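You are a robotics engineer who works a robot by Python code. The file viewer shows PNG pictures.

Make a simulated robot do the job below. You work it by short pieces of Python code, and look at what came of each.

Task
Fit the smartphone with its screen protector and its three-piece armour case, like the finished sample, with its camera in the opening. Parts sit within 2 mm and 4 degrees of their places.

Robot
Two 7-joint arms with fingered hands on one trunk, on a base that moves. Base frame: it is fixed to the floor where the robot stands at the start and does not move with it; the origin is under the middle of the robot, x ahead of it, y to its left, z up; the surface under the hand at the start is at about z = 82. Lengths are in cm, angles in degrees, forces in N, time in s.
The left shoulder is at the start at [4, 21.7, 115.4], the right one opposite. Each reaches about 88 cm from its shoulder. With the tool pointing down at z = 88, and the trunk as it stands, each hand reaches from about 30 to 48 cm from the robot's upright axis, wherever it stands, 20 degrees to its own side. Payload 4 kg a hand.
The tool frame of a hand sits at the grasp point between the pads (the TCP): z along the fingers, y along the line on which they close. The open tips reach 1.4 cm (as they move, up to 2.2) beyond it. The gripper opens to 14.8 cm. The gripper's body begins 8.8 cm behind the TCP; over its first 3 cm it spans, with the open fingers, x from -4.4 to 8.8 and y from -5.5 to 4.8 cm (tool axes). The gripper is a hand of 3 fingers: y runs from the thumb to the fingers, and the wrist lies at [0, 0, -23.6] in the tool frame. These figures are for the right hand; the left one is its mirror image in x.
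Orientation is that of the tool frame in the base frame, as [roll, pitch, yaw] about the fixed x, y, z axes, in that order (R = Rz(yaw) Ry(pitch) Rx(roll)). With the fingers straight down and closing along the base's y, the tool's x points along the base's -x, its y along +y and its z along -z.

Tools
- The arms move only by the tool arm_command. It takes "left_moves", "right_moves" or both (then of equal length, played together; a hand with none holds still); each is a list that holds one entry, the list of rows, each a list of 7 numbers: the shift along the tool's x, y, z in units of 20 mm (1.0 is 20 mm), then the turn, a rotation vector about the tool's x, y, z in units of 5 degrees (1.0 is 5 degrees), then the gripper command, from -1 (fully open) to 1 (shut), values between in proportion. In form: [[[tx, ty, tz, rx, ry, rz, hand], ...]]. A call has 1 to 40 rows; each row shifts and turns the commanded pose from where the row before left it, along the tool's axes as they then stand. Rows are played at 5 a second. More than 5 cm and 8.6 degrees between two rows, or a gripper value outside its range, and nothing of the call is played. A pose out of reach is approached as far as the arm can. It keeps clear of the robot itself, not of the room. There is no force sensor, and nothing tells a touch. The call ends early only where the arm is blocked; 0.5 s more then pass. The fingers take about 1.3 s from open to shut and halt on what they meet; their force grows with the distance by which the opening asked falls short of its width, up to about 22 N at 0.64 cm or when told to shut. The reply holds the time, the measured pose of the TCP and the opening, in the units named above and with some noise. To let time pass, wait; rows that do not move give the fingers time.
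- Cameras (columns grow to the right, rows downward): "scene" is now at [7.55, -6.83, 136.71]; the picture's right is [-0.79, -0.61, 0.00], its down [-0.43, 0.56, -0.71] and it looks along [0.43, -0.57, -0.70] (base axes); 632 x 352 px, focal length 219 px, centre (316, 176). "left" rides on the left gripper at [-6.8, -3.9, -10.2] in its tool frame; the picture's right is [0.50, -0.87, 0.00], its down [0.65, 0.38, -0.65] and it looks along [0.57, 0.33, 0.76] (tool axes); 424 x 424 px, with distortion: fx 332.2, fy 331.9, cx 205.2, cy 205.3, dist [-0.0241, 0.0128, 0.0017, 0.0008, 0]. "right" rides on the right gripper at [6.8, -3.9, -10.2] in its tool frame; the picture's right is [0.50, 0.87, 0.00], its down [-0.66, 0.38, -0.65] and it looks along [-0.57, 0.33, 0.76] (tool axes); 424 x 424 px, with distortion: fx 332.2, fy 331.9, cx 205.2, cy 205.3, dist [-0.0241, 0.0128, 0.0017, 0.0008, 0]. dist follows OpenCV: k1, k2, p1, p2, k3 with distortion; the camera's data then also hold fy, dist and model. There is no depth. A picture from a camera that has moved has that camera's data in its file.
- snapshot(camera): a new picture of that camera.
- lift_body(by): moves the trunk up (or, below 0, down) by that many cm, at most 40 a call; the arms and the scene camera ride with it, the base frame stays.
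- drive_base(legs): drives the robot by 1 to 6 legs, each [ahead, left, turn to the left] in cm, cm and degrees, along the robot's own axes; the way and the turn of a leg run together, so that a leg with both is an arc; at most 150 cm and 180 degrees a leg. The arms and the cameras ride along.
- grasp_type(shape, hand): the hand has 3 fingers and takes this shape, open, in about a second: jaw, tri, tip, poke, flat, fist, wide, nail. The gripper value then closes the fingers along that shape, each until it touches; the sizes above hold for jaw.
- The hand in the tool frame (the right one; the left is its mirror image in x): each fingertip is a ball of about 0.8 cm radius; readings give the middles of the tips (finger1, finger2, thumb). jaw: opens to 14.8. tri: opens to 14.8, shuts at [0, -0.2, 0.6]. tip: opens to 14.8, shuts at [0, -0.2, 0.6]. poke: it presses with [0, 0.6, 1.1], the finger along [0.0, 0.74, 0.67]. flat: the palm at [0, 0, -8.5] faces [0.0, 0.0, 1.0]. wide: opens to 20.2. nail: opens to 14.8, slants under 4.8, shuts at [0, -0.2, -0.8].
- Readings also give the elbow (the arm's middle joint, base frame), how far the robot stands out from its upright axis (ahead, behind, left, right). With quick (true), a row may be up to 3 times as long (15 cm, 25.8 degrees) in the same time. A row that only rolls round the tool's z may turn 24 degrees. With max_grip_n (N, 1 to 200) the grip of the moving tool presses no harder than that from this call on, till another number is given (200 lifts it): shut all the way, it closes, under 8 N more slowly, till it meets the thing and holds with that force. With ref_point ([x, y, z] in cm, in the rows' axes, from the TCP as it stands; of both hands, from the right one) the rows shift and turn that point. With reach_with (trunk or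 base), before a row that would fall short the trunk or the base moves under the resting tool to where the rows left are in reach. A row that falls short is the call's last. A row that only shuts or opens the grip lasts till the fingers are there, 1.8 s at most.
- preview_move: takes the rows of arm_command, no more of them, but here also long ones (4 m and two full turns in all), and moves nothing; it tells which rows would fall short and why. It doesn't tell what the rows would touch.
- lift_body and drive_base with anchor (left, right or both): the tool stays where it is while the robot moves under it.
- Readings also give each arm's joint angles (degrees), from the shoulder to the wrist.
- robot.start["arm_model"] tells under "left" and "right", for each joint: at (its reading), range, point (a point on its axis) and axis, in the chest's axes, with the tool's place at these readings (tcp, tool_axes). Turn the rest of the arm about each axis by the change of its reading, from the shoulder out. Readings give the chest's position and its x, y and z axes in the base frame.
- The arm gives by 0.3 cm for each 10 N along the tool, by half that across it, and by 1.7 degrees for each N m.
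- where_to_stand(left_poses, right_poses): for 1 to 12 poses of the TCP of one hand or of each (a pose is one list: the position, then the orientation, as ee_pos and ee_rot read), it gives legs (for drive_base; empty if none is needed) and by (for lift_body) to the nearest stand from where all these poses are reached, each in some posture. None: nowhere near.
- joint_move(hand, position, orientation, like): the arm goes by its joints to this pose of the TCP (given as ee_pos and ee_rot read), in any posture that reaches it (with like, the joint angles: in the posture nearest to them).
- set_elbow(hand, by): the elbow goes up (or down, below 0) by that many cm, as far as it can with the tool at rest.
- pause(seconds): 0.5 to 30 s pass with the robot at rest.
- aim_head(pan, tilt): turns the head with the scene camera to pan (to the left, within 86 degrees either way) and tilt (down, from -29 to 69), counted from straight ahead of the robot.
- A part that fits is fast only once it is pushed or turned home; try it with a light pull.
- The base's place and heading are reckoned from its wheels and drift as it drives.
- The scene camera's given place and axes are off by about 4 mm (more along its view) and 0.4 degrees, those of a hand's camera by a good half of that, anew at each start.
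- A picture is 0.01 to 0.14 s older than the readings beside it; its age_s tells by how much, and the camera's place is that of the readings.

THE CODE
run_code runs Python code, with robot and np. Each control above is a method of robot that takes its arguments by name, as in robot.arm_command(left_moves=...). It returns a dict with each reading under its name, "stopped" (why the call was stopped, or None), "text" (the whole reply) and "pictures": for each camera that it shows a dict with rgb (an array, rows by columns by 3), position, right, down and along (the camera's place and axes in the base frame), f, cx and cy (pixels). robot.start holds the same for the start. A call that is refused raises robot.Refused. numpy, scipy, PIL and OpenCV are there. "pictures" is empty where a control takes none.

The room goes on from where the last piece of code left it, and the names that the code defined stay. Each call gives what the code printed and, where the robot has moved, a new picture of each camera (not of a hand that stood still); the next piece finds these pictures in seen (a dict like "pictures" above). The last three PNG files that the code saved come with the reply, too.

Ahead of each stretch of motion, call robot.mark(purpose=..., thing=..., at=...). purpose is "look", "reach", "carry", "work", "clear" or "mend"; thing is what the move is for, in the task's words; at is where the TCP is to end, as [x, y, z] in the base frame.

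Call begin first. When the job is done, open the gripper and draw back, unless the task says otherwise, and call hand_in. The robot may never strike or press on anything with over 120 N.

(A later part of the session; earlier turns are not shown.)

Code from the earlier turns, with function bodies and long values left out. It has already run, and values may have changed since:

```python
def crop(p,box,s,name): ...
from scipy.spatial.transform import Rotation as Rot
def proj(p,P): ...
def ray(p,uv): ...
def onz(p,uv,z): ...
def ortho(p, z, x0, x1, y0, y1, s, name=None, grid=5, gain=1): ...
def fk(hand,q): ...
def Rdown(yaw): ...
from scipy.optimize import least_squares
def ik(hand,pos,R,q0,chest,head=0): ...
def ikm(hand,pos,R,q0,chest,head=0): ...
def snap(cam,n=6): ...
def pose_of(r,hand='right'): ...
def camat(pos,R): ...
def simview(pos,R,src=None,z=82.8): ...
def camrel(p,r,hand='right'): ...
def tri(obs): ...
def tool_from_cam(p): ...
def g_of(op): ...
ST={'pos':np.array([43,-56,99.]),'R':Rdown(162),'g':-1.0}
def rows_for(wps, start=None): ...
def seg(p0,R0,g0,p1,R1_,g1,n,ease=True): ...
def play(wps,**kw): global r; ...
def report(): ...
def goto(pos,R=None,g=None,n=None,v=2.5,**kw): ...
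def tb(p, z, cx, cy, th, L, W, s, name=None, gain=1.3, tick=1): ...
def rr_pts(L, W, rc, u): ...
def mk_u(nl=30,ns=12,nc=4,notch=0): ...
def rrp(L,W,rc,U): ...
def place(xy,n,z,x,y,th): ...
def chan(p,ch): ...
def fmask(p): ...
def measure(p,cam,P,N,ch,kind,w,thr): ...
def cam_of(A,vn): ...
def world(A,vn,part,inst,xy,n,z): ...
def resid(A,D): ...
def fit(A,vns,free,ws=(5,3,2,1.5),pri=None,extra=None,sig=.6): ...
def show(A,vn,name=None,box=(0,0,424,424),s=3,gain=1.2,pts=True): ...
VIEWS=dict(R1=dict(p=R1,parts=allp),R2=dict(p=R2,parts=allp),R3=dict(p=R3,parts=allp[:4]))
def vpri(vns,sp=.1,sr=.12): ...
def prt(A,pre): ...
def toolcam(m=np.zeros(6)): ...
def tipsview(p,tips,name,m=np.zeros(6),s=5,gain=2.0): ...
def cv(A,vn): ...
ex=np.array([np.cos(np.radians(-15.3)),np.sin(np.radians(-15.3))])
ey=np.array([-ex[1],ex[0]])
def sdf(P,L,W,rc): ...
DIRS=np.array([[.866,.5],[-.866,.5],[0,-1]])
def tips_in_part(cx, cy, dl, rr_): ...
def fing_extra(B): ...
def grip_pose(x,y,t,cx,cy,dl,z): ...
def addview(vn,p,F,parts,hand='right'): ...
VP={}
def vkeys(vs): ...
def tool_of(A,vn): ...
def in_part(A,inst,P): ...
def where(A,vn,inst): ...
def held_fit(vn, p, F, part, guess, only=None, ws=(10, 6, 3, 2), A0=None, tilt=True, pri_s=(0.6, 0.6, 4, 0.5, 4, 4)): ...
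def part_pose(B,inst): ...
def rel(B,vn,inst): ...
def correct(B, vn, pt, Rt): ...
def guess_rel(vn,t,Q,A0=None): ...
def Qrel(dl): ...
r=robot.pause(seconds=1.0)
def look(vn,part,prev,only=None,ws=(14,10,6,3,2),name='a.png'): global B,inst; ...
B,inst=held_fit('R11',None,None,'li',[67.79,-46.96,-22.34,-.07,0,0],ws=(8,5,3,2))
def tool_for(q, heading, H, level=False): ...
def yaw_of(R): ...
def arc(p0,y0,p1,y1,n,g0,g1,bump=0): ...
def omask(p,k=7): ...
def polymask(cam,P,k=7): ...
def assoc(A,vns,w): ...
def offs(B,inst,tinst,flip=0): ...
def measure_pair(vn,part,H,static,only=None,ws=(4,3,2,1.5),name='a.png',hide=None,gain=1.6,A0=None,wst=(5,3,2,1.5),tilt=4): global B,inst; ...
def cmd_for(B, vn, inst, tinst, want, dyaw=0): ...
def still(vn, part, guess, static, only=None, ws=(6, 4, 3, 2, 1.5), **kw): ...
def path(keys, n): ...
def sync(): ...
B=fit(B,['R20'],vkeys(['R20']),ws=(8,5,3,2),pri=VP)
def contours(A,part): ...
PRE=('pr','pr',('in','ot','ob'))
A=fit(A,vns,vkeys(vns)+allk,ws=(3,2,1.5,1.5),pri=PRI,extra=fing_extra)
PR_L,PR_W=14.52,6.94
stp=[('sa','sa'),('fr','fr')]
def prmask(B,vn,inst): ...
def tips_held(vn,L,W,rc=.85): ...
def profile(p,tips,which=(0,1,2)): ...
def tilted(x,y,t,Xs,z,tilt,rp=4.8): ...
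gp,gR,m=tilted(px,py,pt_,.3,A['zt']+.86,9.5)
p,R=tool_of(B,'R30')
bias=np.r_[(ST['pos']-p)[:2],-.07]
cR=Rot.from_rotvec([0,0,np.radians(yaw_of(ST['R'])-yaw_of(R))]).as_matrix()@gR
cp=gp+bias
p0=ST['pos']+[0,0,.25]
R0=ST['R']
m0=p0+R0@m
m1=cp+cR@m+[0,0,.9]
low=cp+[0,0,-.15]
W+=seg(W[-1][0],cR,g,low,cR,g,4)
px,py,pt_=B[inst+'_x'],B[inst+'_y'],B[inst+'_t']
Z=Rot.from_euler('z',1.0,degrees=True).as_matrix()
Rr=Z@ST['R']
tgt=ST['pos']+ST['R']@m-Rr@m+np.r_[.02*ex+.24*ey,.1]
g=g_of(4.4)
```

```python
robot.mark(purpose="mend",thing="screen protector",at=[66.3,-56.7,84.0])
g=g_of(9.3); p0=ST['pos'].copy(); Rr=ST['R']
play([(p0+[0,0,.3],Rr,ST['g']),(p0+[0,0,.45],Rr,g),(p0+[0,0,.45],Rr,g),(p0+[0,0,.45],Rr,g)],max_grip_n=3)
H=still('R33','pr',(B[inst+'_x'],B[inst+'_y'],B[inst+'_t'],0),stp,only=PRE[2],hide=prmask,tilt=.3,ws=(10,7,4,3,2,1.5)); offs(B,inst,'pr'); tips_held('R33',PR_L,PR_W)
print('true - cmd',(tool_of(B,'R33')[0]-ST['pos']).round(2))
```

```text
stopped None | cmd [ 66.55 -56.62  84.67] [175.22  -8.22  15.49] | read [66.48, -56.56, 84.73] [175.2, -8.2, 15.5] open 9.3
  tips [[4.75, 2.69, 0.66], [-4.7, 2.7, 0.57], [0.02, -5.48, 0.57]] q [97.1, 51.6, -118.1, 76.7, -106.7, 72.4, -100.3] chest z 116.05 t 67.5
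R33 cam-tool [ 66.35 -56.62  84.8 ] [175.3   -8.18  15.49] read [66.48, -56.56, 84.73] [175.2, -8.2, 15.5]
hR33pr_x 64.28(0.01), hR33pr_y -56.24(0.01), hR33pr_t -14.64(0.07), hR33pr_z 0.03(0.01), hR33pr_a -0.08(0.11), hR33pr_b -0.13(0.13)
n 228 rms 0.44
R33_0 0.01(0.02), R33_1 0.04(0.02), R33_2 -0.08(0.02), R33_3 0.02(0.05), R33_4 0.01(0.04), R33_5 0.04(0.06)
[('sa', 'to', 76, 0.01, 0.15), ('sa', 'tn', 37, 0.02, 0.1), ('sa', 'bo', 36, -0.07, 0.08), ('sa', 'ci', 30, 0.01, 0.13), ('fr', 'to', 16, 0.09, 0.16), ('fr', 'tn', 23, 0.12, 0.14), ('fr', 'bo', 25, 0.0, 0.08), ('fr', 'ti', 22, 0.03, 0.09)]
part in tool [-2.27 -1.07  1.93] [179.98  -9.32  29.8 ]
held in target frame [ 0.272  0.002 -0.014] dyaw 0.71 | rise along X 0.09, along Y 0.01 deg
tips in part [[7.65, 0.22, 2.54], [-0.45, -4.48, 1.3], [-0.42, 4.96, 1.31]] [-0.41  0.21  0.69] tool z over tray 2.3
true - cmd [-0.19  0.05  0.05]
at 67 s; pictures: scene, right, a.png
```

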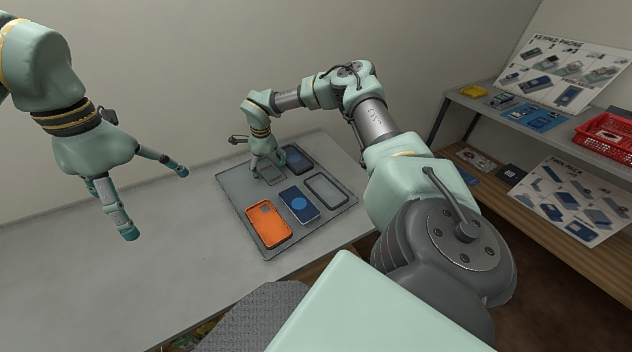

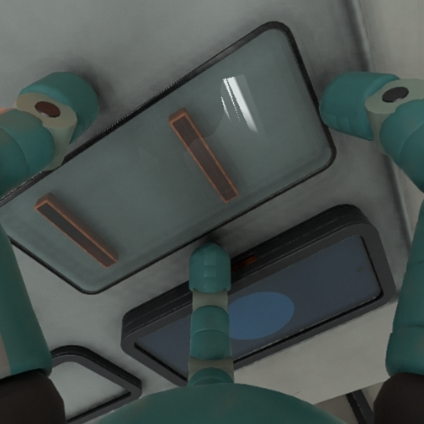

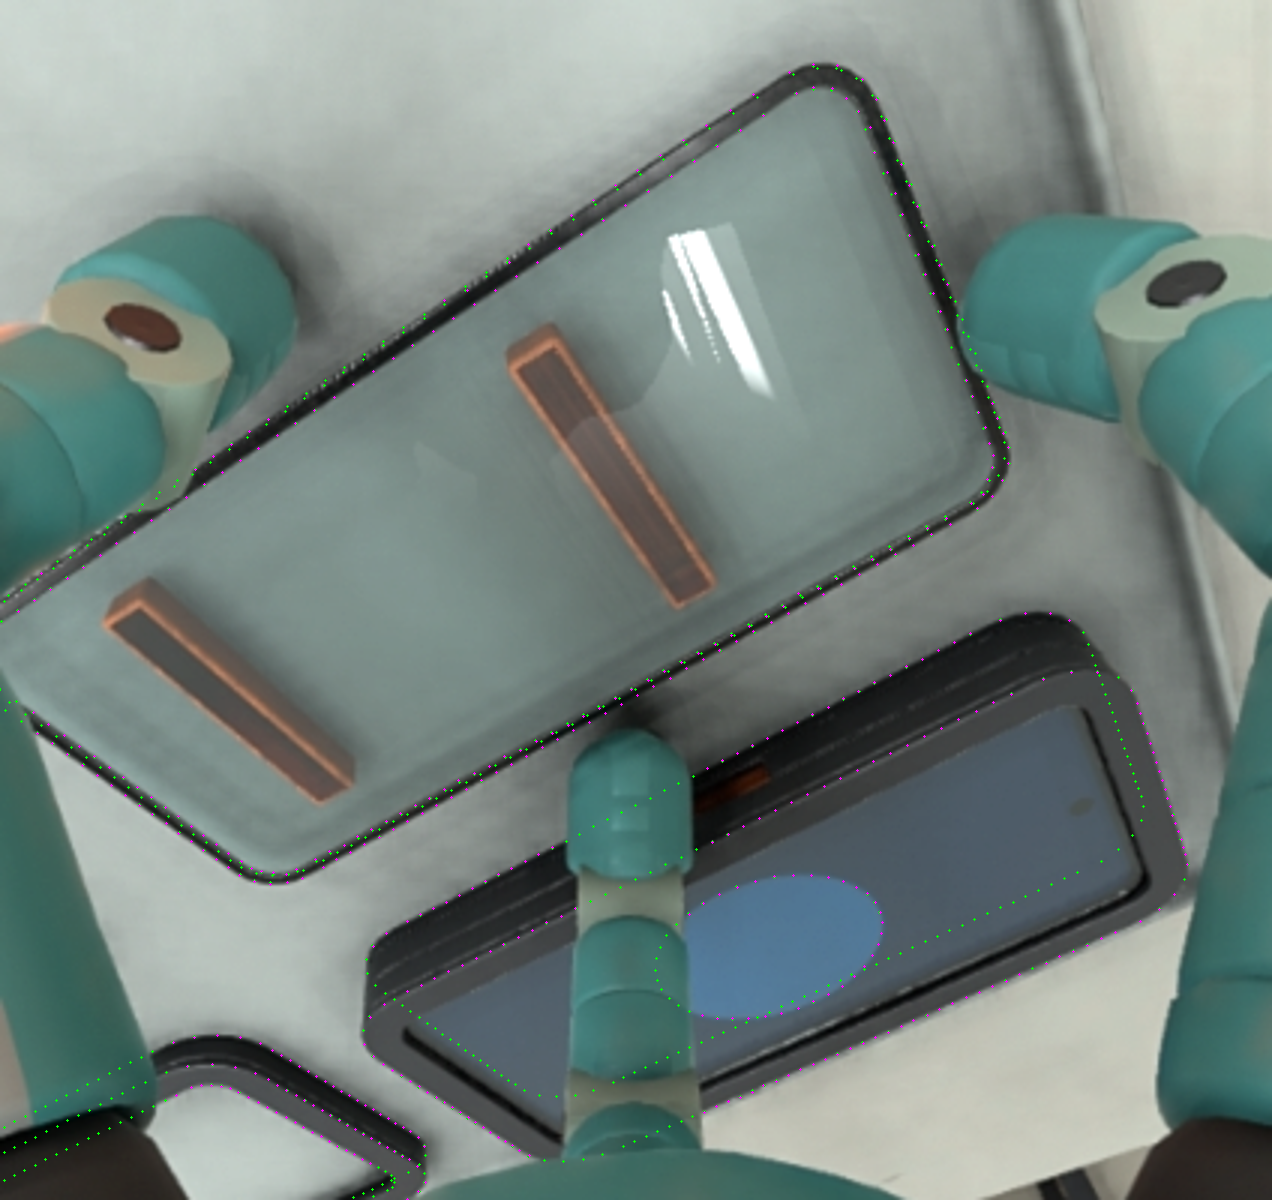

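```python
px,py,pt_=B[inst+'_x'],B[inst+'_y'],B[inst+'_t']
p,R=tool_of(B,'R33'); bias=np.r_[(ST['pos']-p)[:2]*[.7,1],-.07]; Zb=Rot.from_rotvec([0,0,np.radians(yaw_of(ST['R'])-yaw_of(R))]).as_matrix()
g=g_of(8.6); W=[]
def tp_(tilt,z):
    gp,gR,m=tilted(px,py,pt_,-.45,A['zt']+z,tilt,rp=5.08); return gp+bias,Zb@gR
W=[(*tp_(9,1.2),ST['g']),(*tp_(8,1.1),g),(*tp_(7,.95),g)]+[(*tp_(t,.92),g) for t in (6,5,4,3,2,1.2,1.2)]
play(W)
addview('R34',snap('right',8),r,[])
Bx=dict(A); Bx.update({k:VP[k][0] for k in vkeys(['R34'])}); p,R=tool_of(Bx,'R34')
def seesaw(th):
    Q=Rot.from_euler('z',pt_,degrees=True).as_matrix(); Qt=Q@Rot.from_euler('y',th,degrees=True).as_matrix(); pv=np.array([2.54,0,.6])
    q=np.array([px,py,A['zt']])+Q@pv-Qt@pv; return R.T@(q-p),R.T@Qt
H=measure_pair('R34','pr',seesaw(6),stp,only=PRE[2],hide=prmask,ws=(12,8,5,3,2,1.5)); offs(B,inst,'pr'); tips_held('R34',PR_L,PR_W)
print('true - cmd',(tool_of(B,'R34')[0]-ST['pos']).round(2))
```

```text
stopped None | cmd [ 66.36 -56.8   83.99] [179.4   -1.04  15.37] | read [66.24, -56.78, 84.1] [179.7, -1.1, 15.1] open 8.56
  tips [[4.34, 2.58, 0.62], [-4.42, 2.5, 0.58], [-0.02, -5.14, 0.6]] q [95.1, 46.6, -118.4, 64.6, -99.1, 80.6, -113.4] chest z 116.05 t 69.6
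R34 cam-tool [ 66.23 -56.81  84.01] [179.66  -1.08  15.12] read [66.24, -56.78, 84.1] [179.7, -1.1, 15.1]
hR34pr_x 64.17(0.01), hR34pr_y -56.29(0.01), hR34pr_t -15.40(0.08), hR34pr_z 0.21(0.01), hR34pr_a 1.45(0.14), hR34pr_b 5.36(0.16)
n 186 rms 0.44
R34_0 -0.01(0.02), R34_1 -0.00(0.02), R34_2 0.08(0.02), R34_3 -0.06(0.05), R34_4 -0.13(0.04), R34_5 -0.08(0.06)
[('sa', 'to', 61, 0.07, 0.13), ('sa', 'tn', 36, 0.03, 0.14), ('sa', 'bo', 36, -0.07, 0.09), ('sa', 'ci', 30, 0.03, 0.13), ('fr', 'to', 29, 0.02, 0.08), ('fr', 'tn', 26, 0.14, 0.18), ('fr', 'bo', 29, 0.04, 0.12), ('fr', 'ti', 25, 0.05, 0.08)]
part in tool [-1.89 -1.03  1.38] [179.69  -6.66  30.54]
held in target frame [ 0.249 -0.087  0.23 ] dyaw -0.16 | rise along X -5.40, along Y -0.05 deg
tips in part [[7.06, 0.05, 1.59], [-0.48, -4.33, 0.73], [-0.57, 4.48, 0.74]] [-1.    0.06  0.21] tool z over tray 1.66
true - cmd [-0.13 -0.01  0.09]
at 70 s; pictures: scene, right, a.png
```

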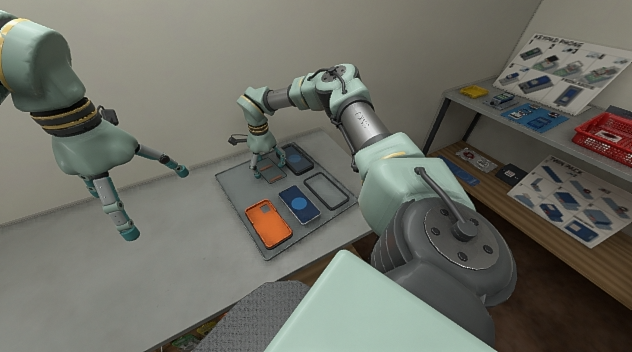

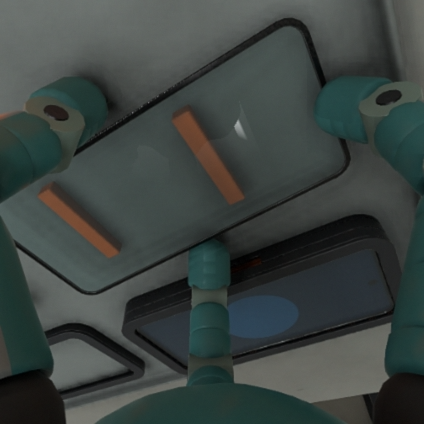

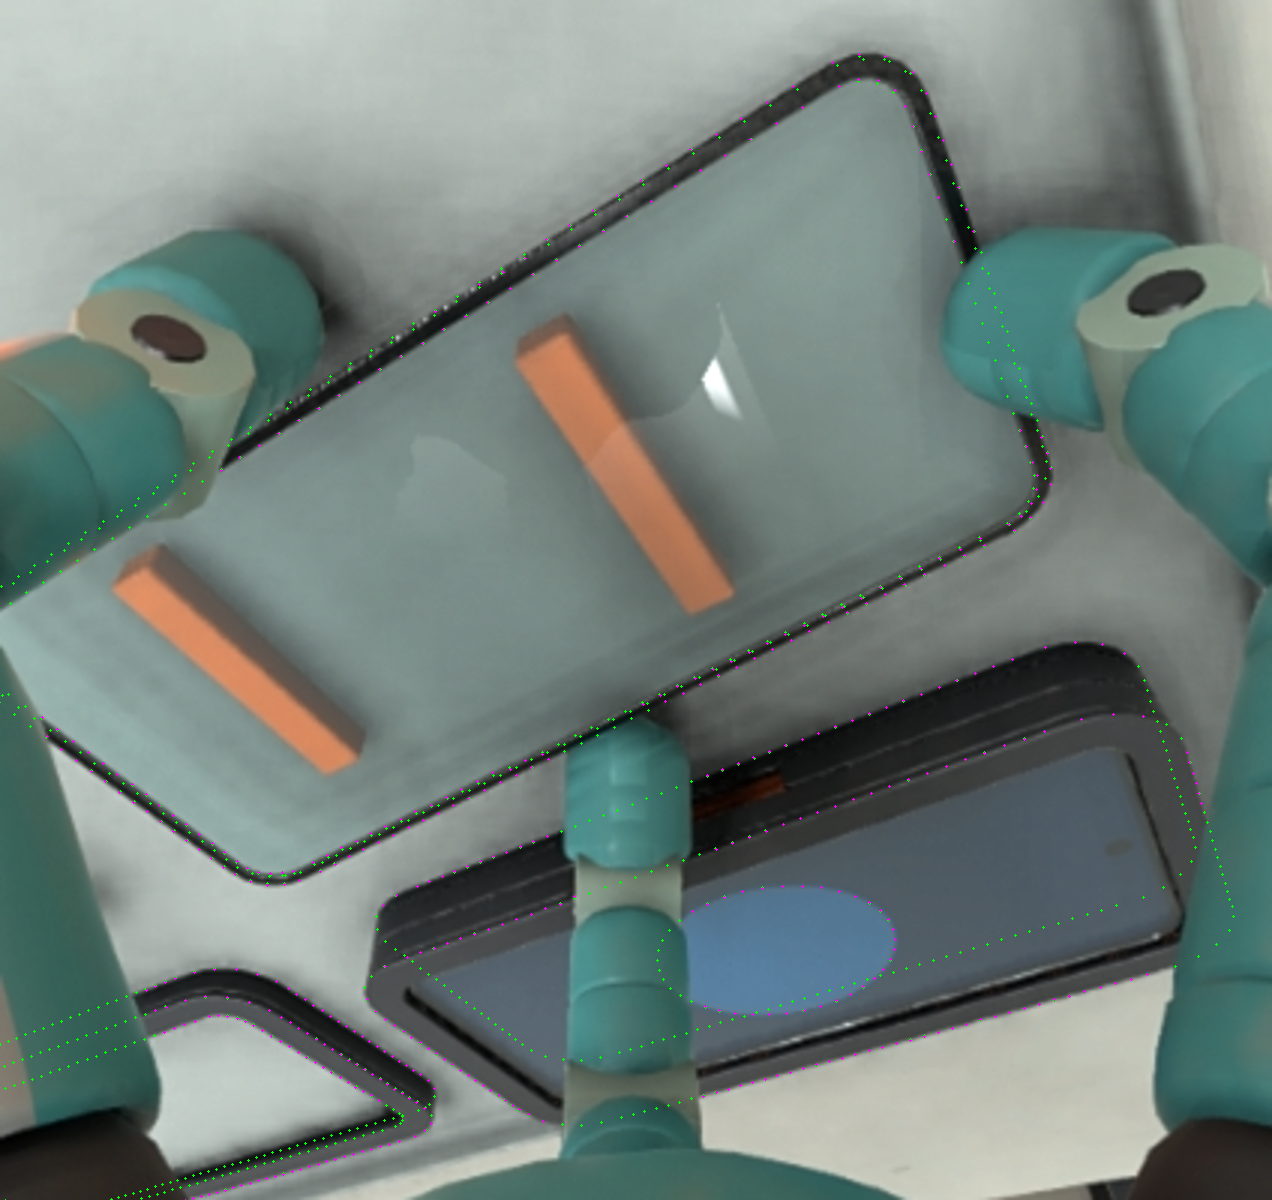

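```python
tgt=ST['pos']+np.r_[.15*ex-.05*ey,-.13]; Rr=ST['R']; g=g_of(6.0)
play([(tgt,Rr,ST['g']),(tgt,Rr,ST['g'])]+[(tgt,Rr,g)]*6,max_grip_n=3)
H=measure_pair('R35','pr',H,stp,only=PRE[2],hide=prmask,ws=(12,8,5,3,2,1.5)); offs(B,inst,'pr'); tips_held('R35',PR_L,PR_W)
print('true - cmd',(tool_of(B,'R35')[0]-ST['pos']).round(2))
```

```text
stopped None | cmd [ 66.5  -56.88  83.86] [179.4   -1.04  15.37] | read [66.35, -56.81, 84.03] [179.7, -1.1, 15.1] open 6.25
  tips [[3.25, 1.82, 0.52], [-3.35, 1.89, 0.53], [0.02, -3.91, 0.55]] q [94.9, 46.4, -118.3, 64.2, -98.9, 80.6, -113.7] chest z 116.05 t 71.6
R35 cam-tool [ 66.41 -56.79  84.02] [179.58  -1.26  15.12] read [66.35, -56.81, 84.03] [179.7, -1.1, 15.1]
hR35pr_x 66.02(0.14), hR35pr_y -57.24(0.02), hR35pr_t -13.36(0.30), hR35pr_z 0.93(0.08), hR35pr_a -0.09(0.96), hR35pr_b 22.53(0.30)
n 99 rms 0.47
R35_0 -0.06(0.02), R35_1 -0.03(0.02), R35_2 -0.04(0.02), R35_3 0.10(0.05), R35_4 0.16(0.04), R35_5 0.01(0.06)
[('sa', 'to', 50, -0.02, 0.12), ('sa', 'tn', 24, 0.09, 0.22), ('sa', 'bo', 19, -0.09, 0.05), ('sa', 'ci', 27, 0.06, 0.11), ('fr', 'to', 28, 0.04, 0.05), ('fr', 'tn', 22, 0.14, 0.17), ('fr', 'bo', 26, -0.11, 0.13), ('fr', 'ti', 21, 0.07, 0.08)]
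part in tool [-0.48  0.33  0.67] [174.15 -23.07  29.65]
held in target frame [ 2.22  -0.519  0.887] dyaw 0.92 | rise along X -21.28, along Y -5.65 deg
tips in part [[3.59, 0.44, 1.74], [-1.59, -2.74, -0.82], [-1.65, 3.93, -0.16]] [-3.83 -1.53 -0.34] tool z over tray 1.56
true - cmd [-0.17  0.08  0.12]
at 72 s; pictures: scene, right, a.png
```

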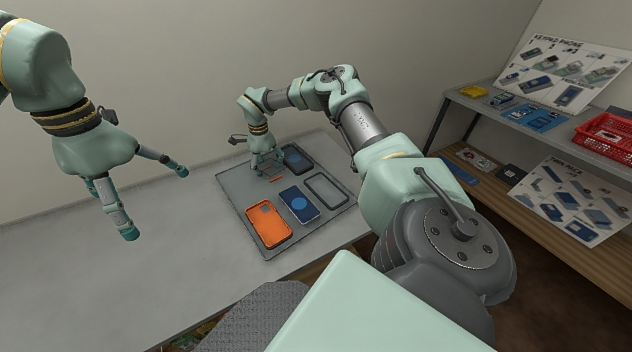

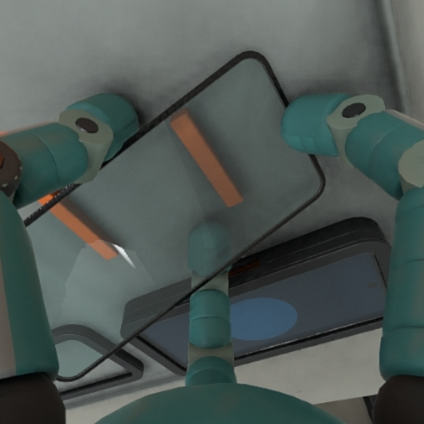

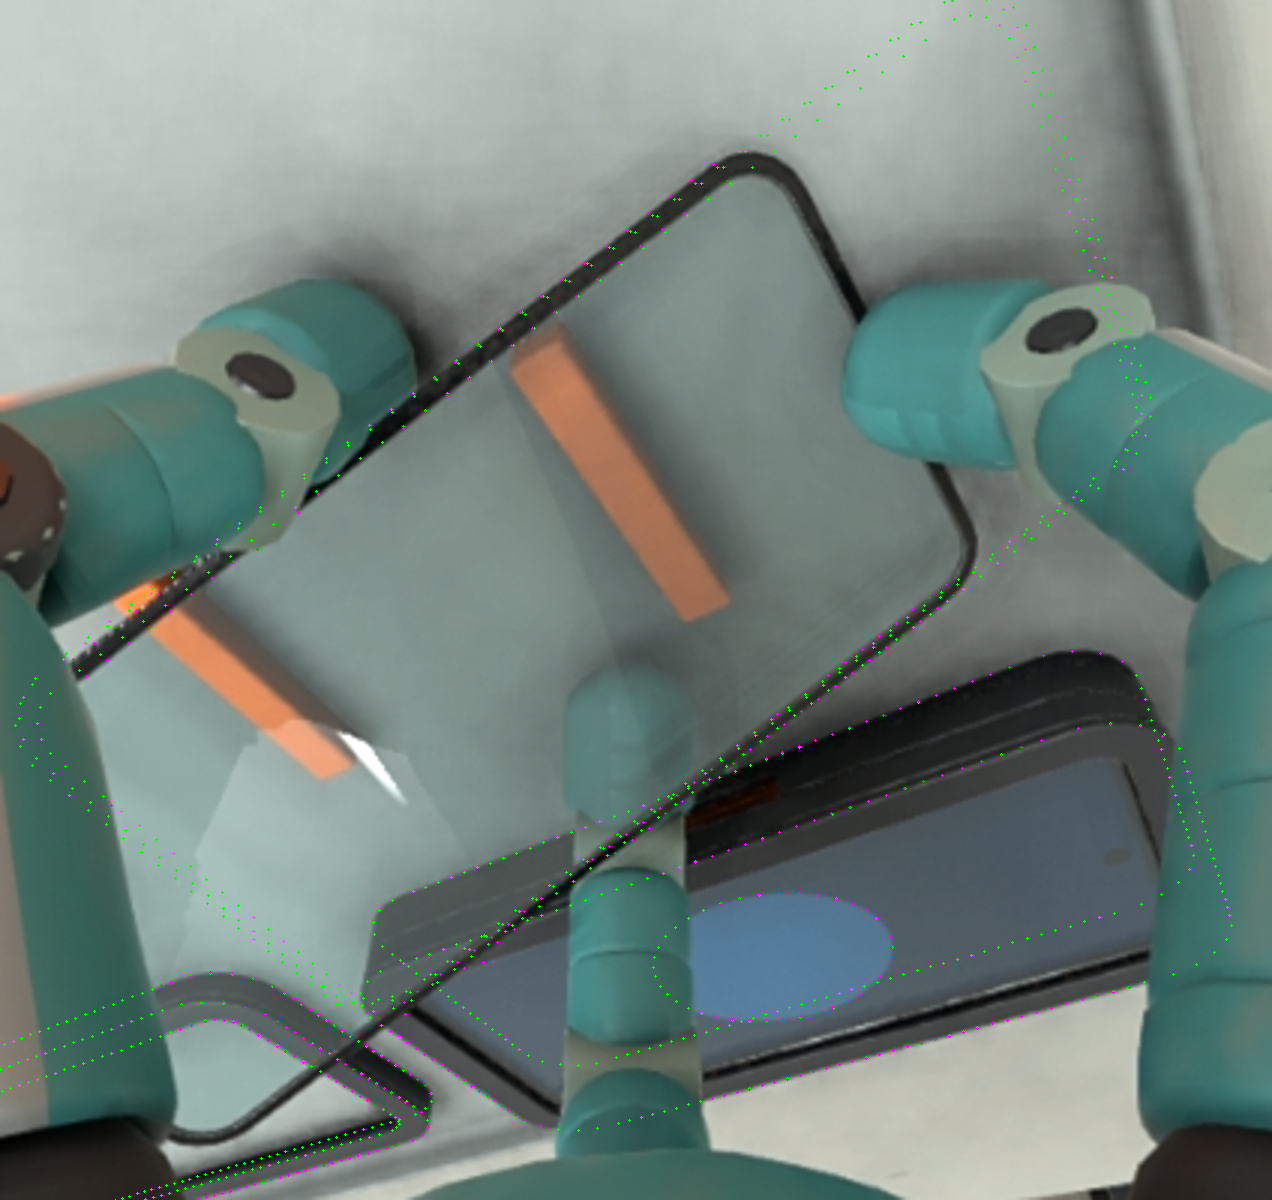

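```python
def pnp_corners(vn,Bx,pts,guess):
    cam=cam_of(Bx,vn); k=PR_L/2-.9+.8*.707; l=PR_W/2-.9+.8*.707
    def f(x):
        Q=Rot.from_rotvec(x[3:]).as_matrix()
        return np.concatenate([proj(cam,x[:3]+Q@np.array([sx*k,sy*l,.7]))-np.array(uv) for (sx,sy),uv in pts])
    s=least_squares(f,guess); return s.x[:3],Rot.from_rotvec(s.x[3:]).as_matrix()
Q0=Rot.from_euler('z',-15,degrees=True)*Rot.from_euler('y',20,degrees=True)
q,Q=pnp_corners('R35',B,[((1,1),(760/3,163/3)),((1,-1),(968/3,560/3)),((-1,-1),(200/3,1138/3))],np.r_[63,-56,84.5,Q0.as_rotvec()])
p,R=tool_of(B,'R35'); H=(R.T@(q-p),R.T@Q)
H=measure_pair('R35','pr',H,stp,only=PRE[2],hide=prmask,ws=(12,8,5,3,2,1.5),tilt=8); offs(B,inst,'pr'); tips_held('R35',PR_L,PR_W)
q,Q=part_pose(B,inst); print('corners',in_part(B,'pr',q+np.array([[7.26,3,.6],[7.26,-3,.6],[-7.26,3,.6],[-7.26,-3,.6],[0,0,.6]])@Q.T).round(2).tolist())
p,R=tool_of(B,'R35'); print('tips',in_part(B,'pr',p+np.array(r['right_fingertips'])@R.T).round(2).tolist())
crop(snap('scene',8),(235,125,305,200),13,'b.png')
```

```text
hR35pr_x 63.13(0.01), hR35pr_y -56.47(0.02), hR35pr_t -13.30(0.09), hR35pr_z 2.19(0.03), hR35pr_a 0.35(0.33), hR35pr_b 21.88(0.21)
n 147 rms 0.5
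R35_0 -0.06(0.03), R35_1 -0.03(0.02), R35_2 -0.04(0.03), R35_3 0.11(0.06), R35_4 0.16(0.04), R35_5 0.01(0.06)
[('sa', 'to', 48, -0.03, 0.12), ('sa', 'tn', 24, 0.09, 0.22), ('sa', 'bo', 19, -0.09, 0.05), ('sa', 'ci', 27, 0.06, 0.12), ('fr', 'to', 28, 0.04, 0.05), ('fr', 'tn', 9, 0.24, 0.07), ('fr', 'bo', 8, -0.02, 0.11), ('fr', 'ti', 5, 0.0, 0.0)]
part in tool [-3.04 -1.16 -0.65] [174.8  -22.55  29.44]
held in target frame [-0.77  -0.539  2.151] dyaw 1.12 | rise along X -20.80, along Y -5.10 deg
tips in part [[6.86, 0.46, 1.62], [1.63, -2.72, -0.86], [1.61, 3.96, -0.26]] [-1.2  -1.55 -0.31] tool z over tray 1.56
corners [[6.1, 2.52, -0.19], [6.31, -3.45, 0.3], [-7.42, 2.48, 5.11], [-7.21, -3.49, 5.6], [-0.55, -0.49, 2.71]]
tips [[6.19, 0.08, 1.12], [0.53, -3.32, 0.98], [0.5, 3.38, 1.0]]
at 72 s; pictures: a.png, b.png
```

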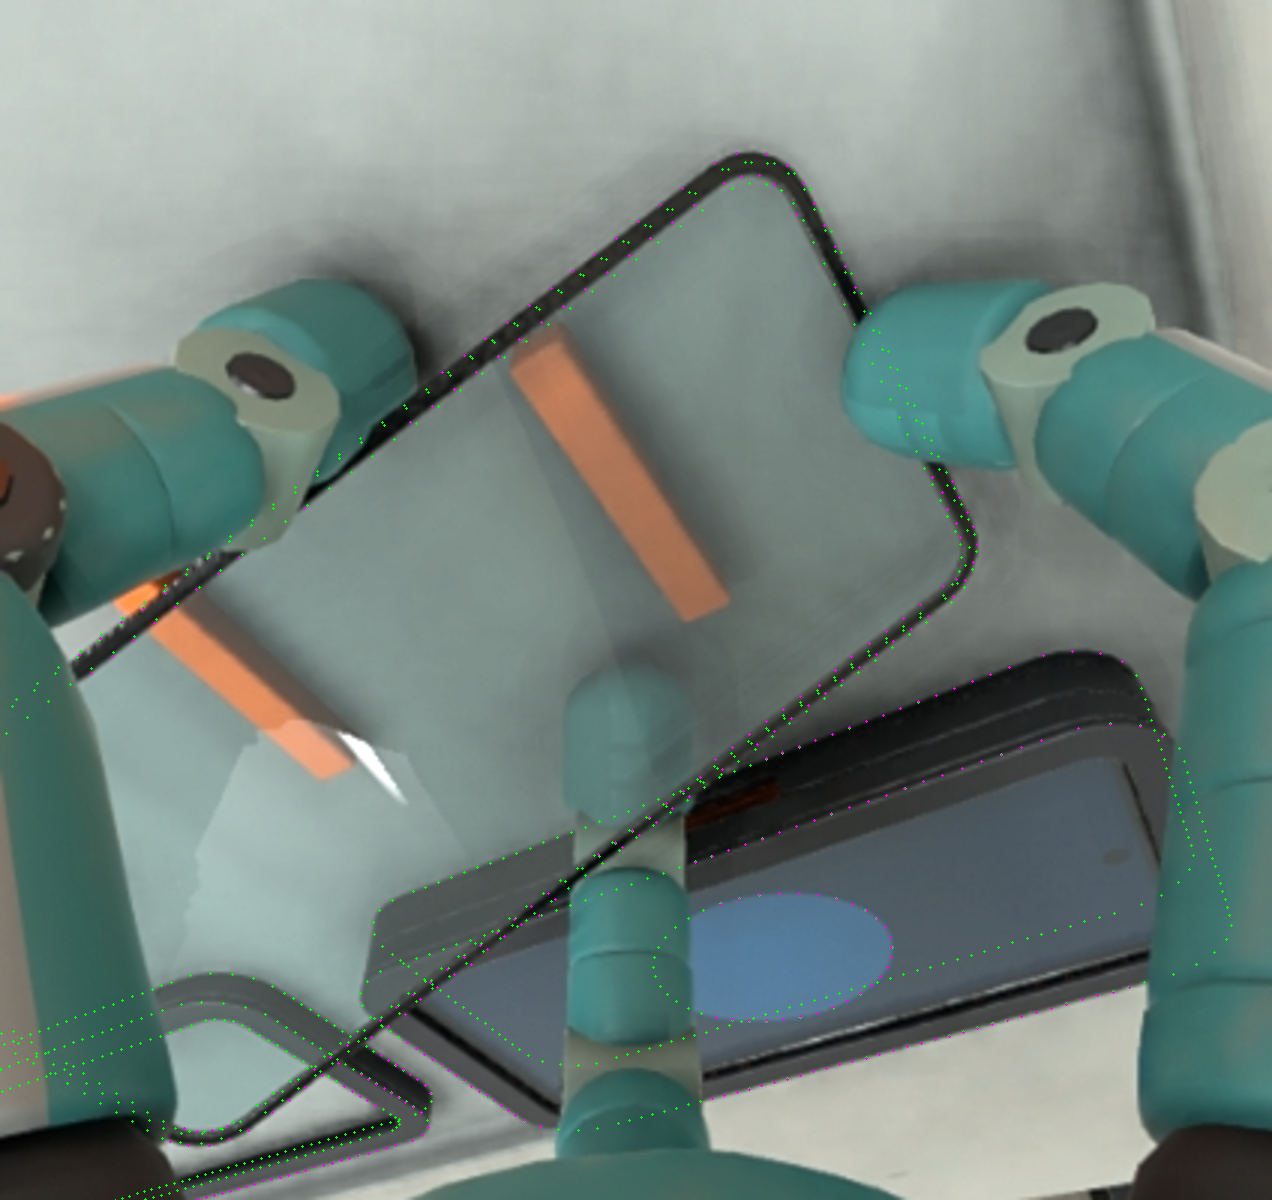

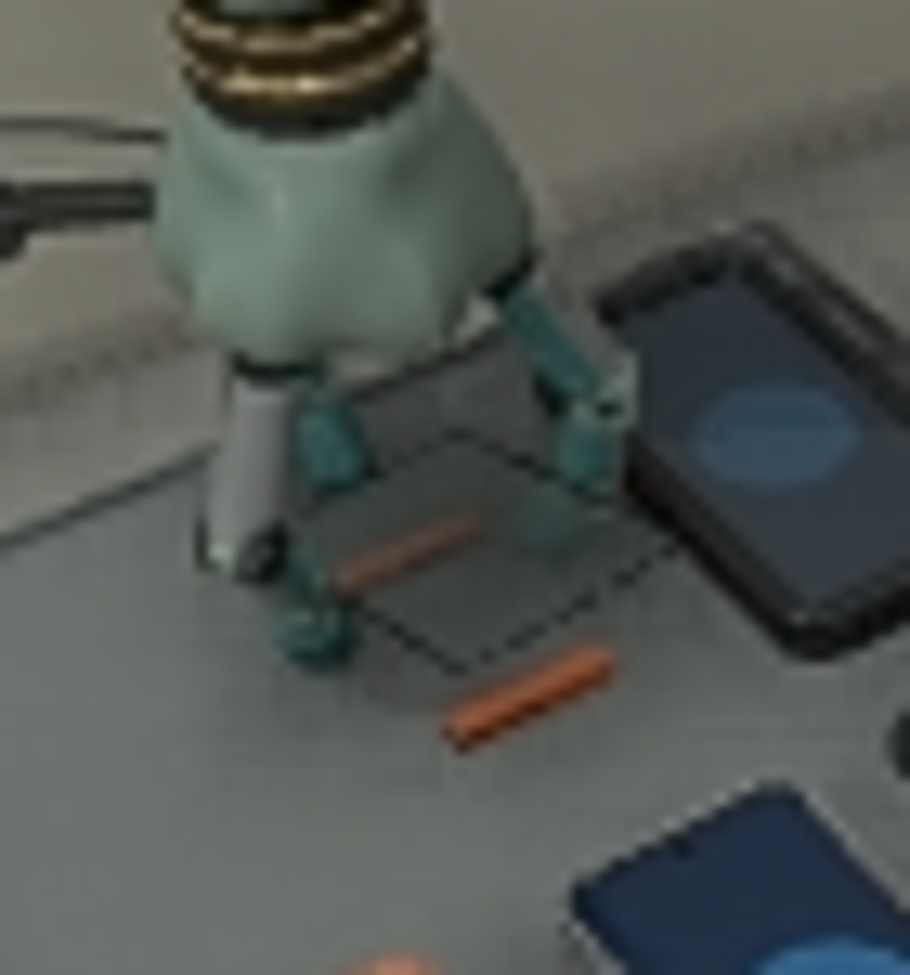

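```python
def fit_border(vn,Bx,pts,H):
    cam=cam_of(Bx,vn); p,R=tool_of(Bx,vn); q=p+R@H[0]; Q=R@H[1]; d=ray(cam,np.array(pts,float)/3); o=cam['position']
    def f(x):
        Q=Rot.from_rotvec(x[3:]).as_matrix(); dl=d@Q; ol=(o-x[:3])@Q; P=ol+dl*((.7-ol[2])/dl[:,2])[:,None]
        return sdf(P[:,:2],A['pr_L'],A['pr_W'],A['pr_r'])
    s=least_squares(f,np.r_[q,Rot.from_matrix(Q).as_rotvec()]); print('res',s.fun.round(2)); Q=Rot.from_rotvec(s.x[3:]).as_matrix()
    return R.T@(s.x[:3]-p),R.T@Q
pts=[(90,662),(200,577),(450,380),(600,258),(700,180),(752,161),(797,195),(850,298),(945,478),(969,545),(950,592),(850,670),(640,830),(500,937),(350,1052),(262,1118),(210,1139),(180,1134)]
H=fit_border('R35',B,pts,H)
H=measure_pair('R35','pr',H,stp,only=('ri',),hide=prmask,ws=(4,3,2),tilt=3); offs(B,inst,'pr'); tips_held('R35',PR_L,PR_W)
q,Q=part_pose(B,inst); print('corners',in_part(B,'pr',q+np.array([[7.26,3,.6],[7.26,-3,.6],[-7.26,3,.6],[-7.26,-3,.6],[0,0,.6]])@Q.T).round(2).tolist())
```

```text
res [ 0.02 -0.01 -0.02  0.01  0.01  0.01  0.01 -0.    0.01 -0.05  0.01  0.02
  0.01  0.01  0.01 -0.01 -0.   -0.01]
hR35pr_x 63.19(0.01), hR35pr_y -56.22(0.03), hR35pr_t -12.37(0.11), hR35pr_z 2.68(0.04), hR35pr_a 4.34(0.39), hR35pr_b 18.91(0.24)
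n 74 rms 0.42
R35_0 -0.06(0.03), R35_1 -0.03(0.02), R35_2 -0.04(0.03), R35_3 0.11(0.06), R35_4 0.16(0.04), R35_5 0.01(0.06)
[('sa', 'to', 48, -0.03, 0.12), ('sa', 'tn', 24, 0.09, 0.22), ('sa', 'bo', 19, -0.09, 0.05), ('sa', 'ci', 27, 0.06, 0.12), ('fr', 'to', 28, 0.04, 0.05), ('fr', 'tn', 9, 0.24, 0.07), ('fr', 'bo', 8, -0.02, 0.11), ('fr', 'ti', 5, 0.0, 0.0)]
part in tool [-2.9  -1.38 -1.14] [179.95 -20.61  27.53]
held in target frame [-0.771 -0.283  2.64 ] dyaw 3.01 | rise along X -19.09, along Y -0.76 deg
tips in part [[7.08, -0.0, 0.89], [1.63, -3.11, -1.17], [1.93, 3.59, -1.08]] [-0.98 -1.16 -0.68] tool z over tray 1.56
corners [[6.11, 3.09, 0.8], [6.42, -2.91, 0.77], [-7.56, 2.36, 5.64], [-7.25, -3.64, 5.61], [-0.57, -0.28, 3.21]]
at 72 s; pictures: a.png
```

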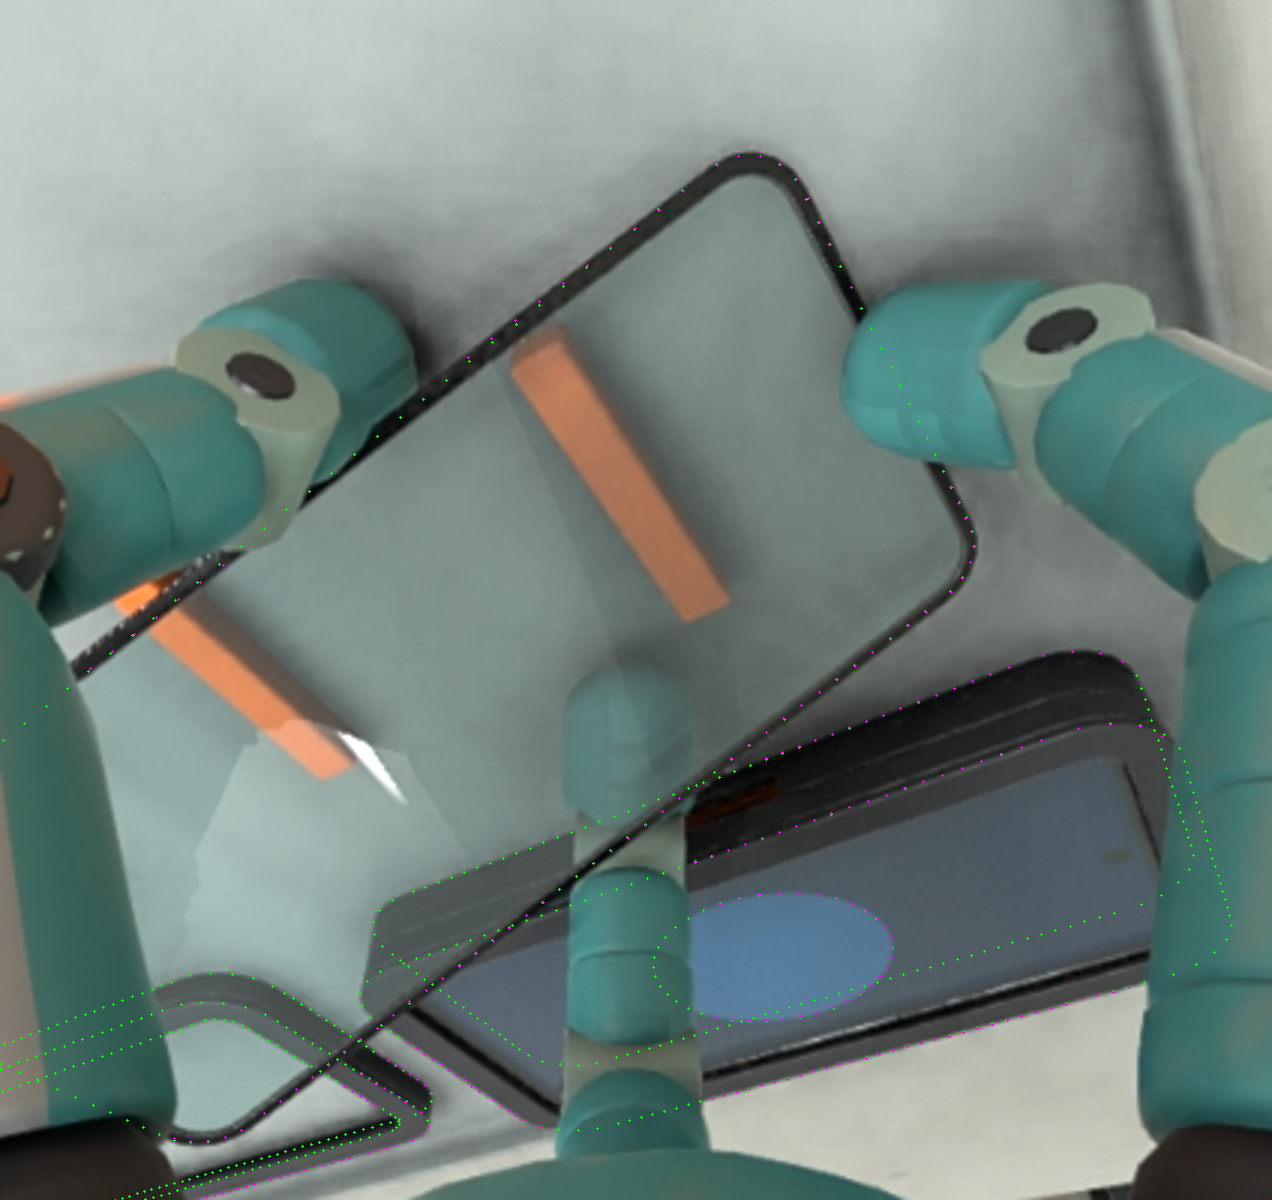

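```python
def fit_border(vn,Bx,pts,H,zfar=None):
    cam=cam_of(Bx,vn); p,R=tool_of(Bx,vn); q=p+R@H[0]; Q=R@H[1]; d=ray(cam,np.array(pts,float)/3); o=cam['position']
    def f(x):
        Q=Rot.from_rotvec(x[3:]).as_matrix(); dl=d@Q; ol=(o-x[:3])@Q; P=ol+dl*((.7-ol[2])/dl[:,2])[:,None]
        e=sdf(P[:,:2],A['pr_L'],A['pr_W'],A['pr_r'])
        return e if zfar is None else np.r_[e,(x[:3]+Q@[7.26,0,.6])[2]-A['zt']-zfar]
    s=least_squares(f,np.r_[q,Rot.from_matrix(Q).as_rotvec()]); Q=Rot.from_rotvec(s.x[3:]).as_matrix(); q=s.x[:3]
    print('rms %.3f'%s.fun.std(),'corners',in_part(Bx,'pr',q+np.array([[7.26,3,.6],[7.26,-3,.6],[-7.26,3,.6],[-7.26,-3,.6]])@Q.T).round(2).tolist(),'tips',((p+np.array(r['right_fingertips'])@R.T-q)@Q).round(2).tolist())
    return R.T@(q-p),R.T@Q
Hs=[fit_border('R35',B,pts,H,z) for z in (None,0,.2,.4,.6)]
crop(np.clip(VIEWS['R35']['p']['rgb']*1.8,0,255).astype(np.uint8),(220,35,380,215),6,'a.png')
print(r['right_fingertips'],VIEWS['R35']['p']['age_s'])
p=snap('right',4); print(np.abs(p['rgb'].astype(float)-VIEWS['R35']['p']['rgb']).mean()); crop(np.clip(p['rgb']*1.6,0,255).astype(np.uint8),(0,0,424,424),3,'b.png')
```

```text
rms 0.016 corners [[6.05, 2.76, -0.02], [6.42, -3.21, 0.43], [-7.51, 2.31, 5.16], [-7.14, -3.66, 5.61]] tips [[6.9, 0.24, 1.46], [1.57, -2.79, -0.98], [1.74, 3.89, -0.36]]
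rms 0.019 corners [[6.05, 2.66, -0.28], [6.43, -3.3, 0.31], [-7.45, 2.33, 5.05], [-7.08, -3.63, 5.64]] tips [[6.82, 0.3, 1.65], [1.53, -2.72, -0.92], [1.65, 3.95, -0.15]]
rms 0.015 corners [[6.05, 2.76, -0.03], [6.42, -3.21, 0.43], [-7.51, 2.31, 5.16], [-7.14, -3.66, 5.61]] tips [[6.9, 0.24, 1.46], [1.56, -2.79, -0.98], [1.73, 3.89, -0.35]]
rms 0.019 corners [[6.05, 2.86, 0.23], [6.42, -3.12, 0.55], [-7.56, 2.29, 5.26], [-7.19, -3.69, 5.59]] tips [[6.97, 0.17, 1.28], [1.59, -2.86, -1.04], [1.82, 3.83, -0.55]]
rms 0.026 corners [[6.04, 2.96, 0.48], [6.41, -3.03, 0.68], [-7.61, 2.26, 5.37], [-7.24, -3.72, 5.57]] tips [[7.05, 0.1, 1.1], [1.61, -2.94, -1.1], [1.9, 3.75, -0.75]]
[[3.25, 1.82, 0.52], [-3.35, 1.89, 0.53], [0.02, -3.91, 0.55]] 0.13
1.579621306514774
at 72 s; pictures: a.png, b.png
```

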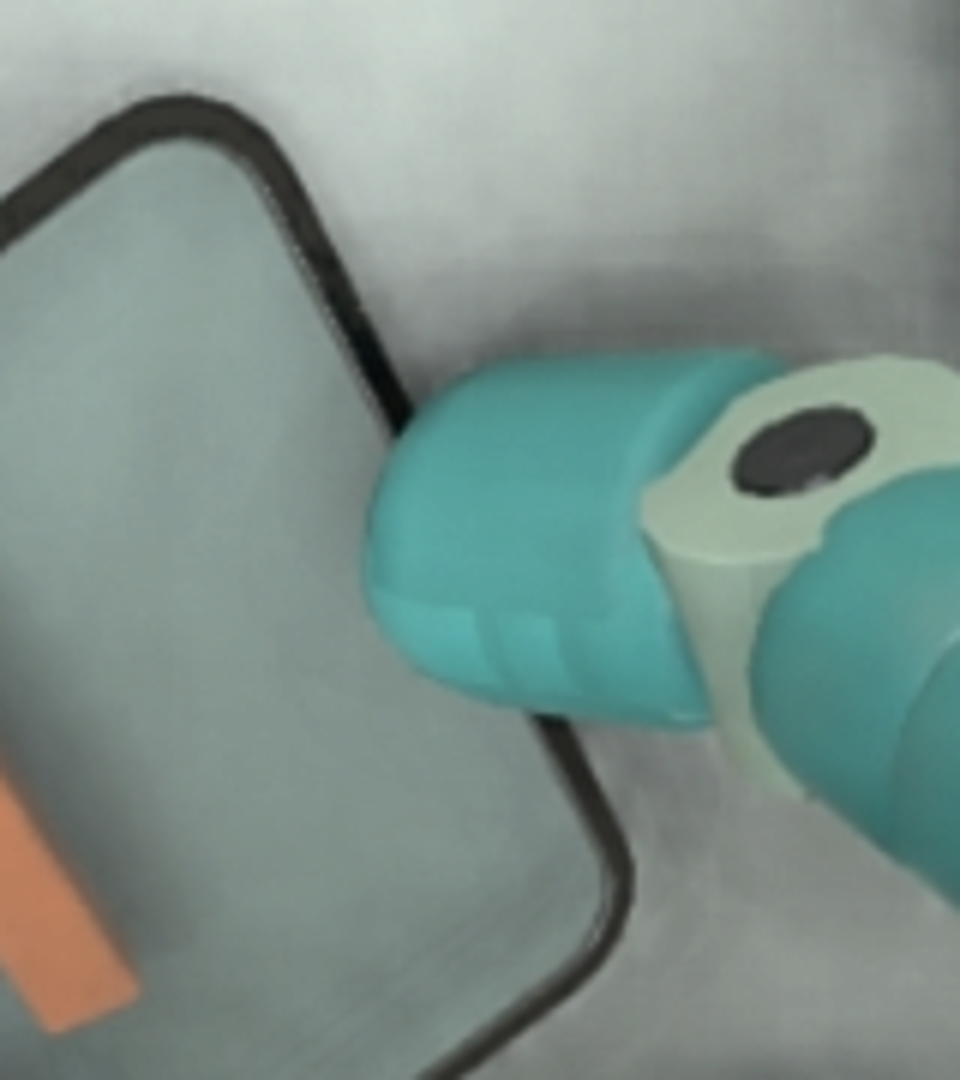

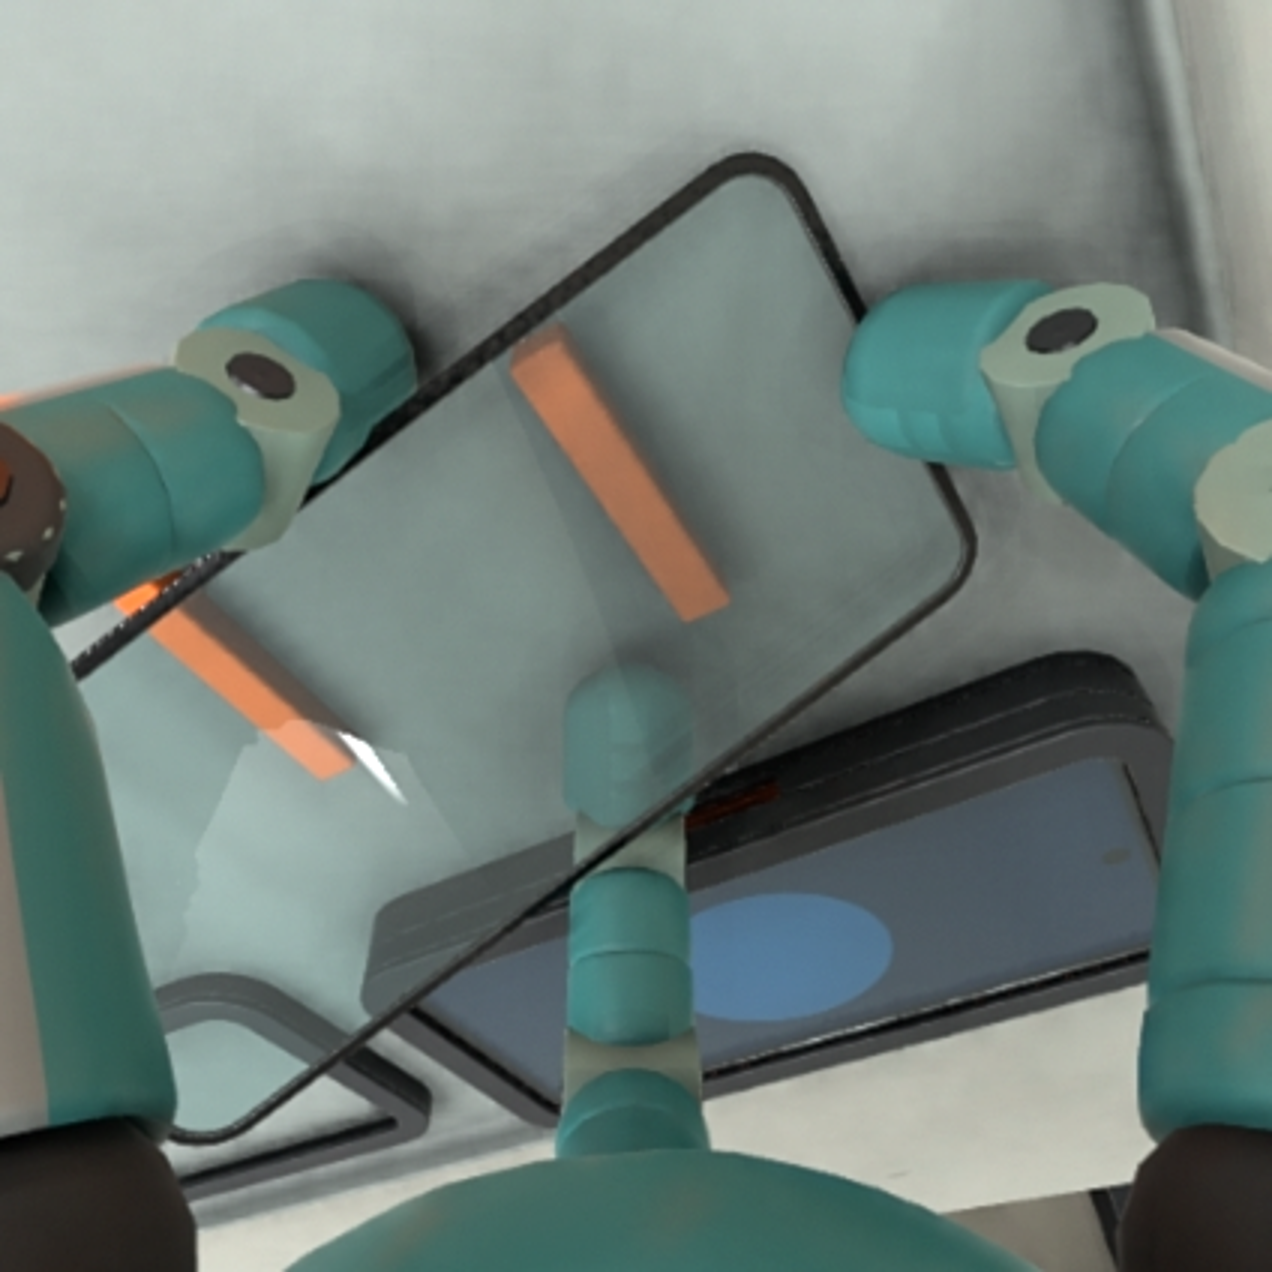

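```python
H=Hs[0]
def about(piv_tool,dp,ang,n,g=None,axis=None):
    # turn by ang (deg, far end up) about the tray's cross axis through a tool point, and shift it by dp
    g=ST['g'] if g is None else g; ax=np.r_[ey,0] if axis is None else axis
    R1_=Rot.from_rotvec(-np.radians(ang)*ax).as_matrix()@ST['R']; m0=ST['pos']+ST['R']@piv_tool
    return [(q-Rr@piv_tool,Rr,gg) for q,Rr,gg in seg(m0,ST['R'],ST['g'],m0+dp,R1_,g,n)]
mS=np.r_[-.5*3.85*DIRS[0],.6]
robot.mark(purpose="carry",thing="screen protector onto the smartphone",at=[48.2,-51.9,85.9])
play(about(mS,np.array([0,0,1.0]),11,8))
H=measure_pair('R36','pr',H,stp,only=('in',),hide=prmask,ws=(8,5,3,2),tilt=2); offs(B,inst,'pr'); tips_held('R36',PR_L,PR_W)
```

```text
stopped None | cmd [ 66.34 -56.84  85.22] [173.72 -10.48  15.94] | read [66.18, -56.82, 85.32] [173.6, -10.5, 16.0] open 6.25
  tips [[3.25, 1.82, 0.52], [-3.35, 1.89, 0.53], [0.02, -3.91, 0.55]] q [98.2, 53.6, -118.3, 80.9, -110.2, 70.8, -96.4] chest z 116.05 t 73.7
R36 cam-tool [ 66.19 -56.83  85.37] [173.55 -10.51  16.13] read [66.18, -56.82, 85.32] [173.6, -10.5, 16.0]
hR36pr_x 62.86(0.01), hR36pr_y -56.50(0.03), hR36pr_t -13.57(0.11), hR36pr_z 2.93(0.05), hR36pr_a -3.68(0.49), hR36pr_b 11.51(0.29)
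n 86 rms 0.69
R36_0 0.02(0.03), R36_1 0.03(0.02), R36_2 0.01(0.02), R36_3 0.11(0.06), R36_4 0.12(0.05), R36_5 -0.01(0.06)
[('sa', 'to', 73, -0.03, 0.13), ('sa', 'tn', 20, -0.02, 0.16), ('sa', 'bo', 3, 0.01, 0.08), ('sa', 'ci', 27, 0.05, 0.07), ('fr', 'to', 15, 0.08, 0.08), ('fr', 'tn', 12, 0.17, 0.08), ('fr', 'bo', 11, -0.03, 0.07), ('fr', 'ti', 10, -0.1, 0.13)]
part in tool [-3.05 -1.17 -0.71] [174.   -22.59  29.52]
held in target frame [-0.983 -0.576  2.96 ] dyaw 1.23 | rise along X -10.21, along Y -6.44 deg
tips in part [[6.89, 0.41, 1.59], [1.65, -2.71, -0.95], [1.66, 3.96, -0.24]] [-1.17 -1.56 -0.31] tool z over tray 2.95
at 74 s; pictures: scene, right, a.png
```

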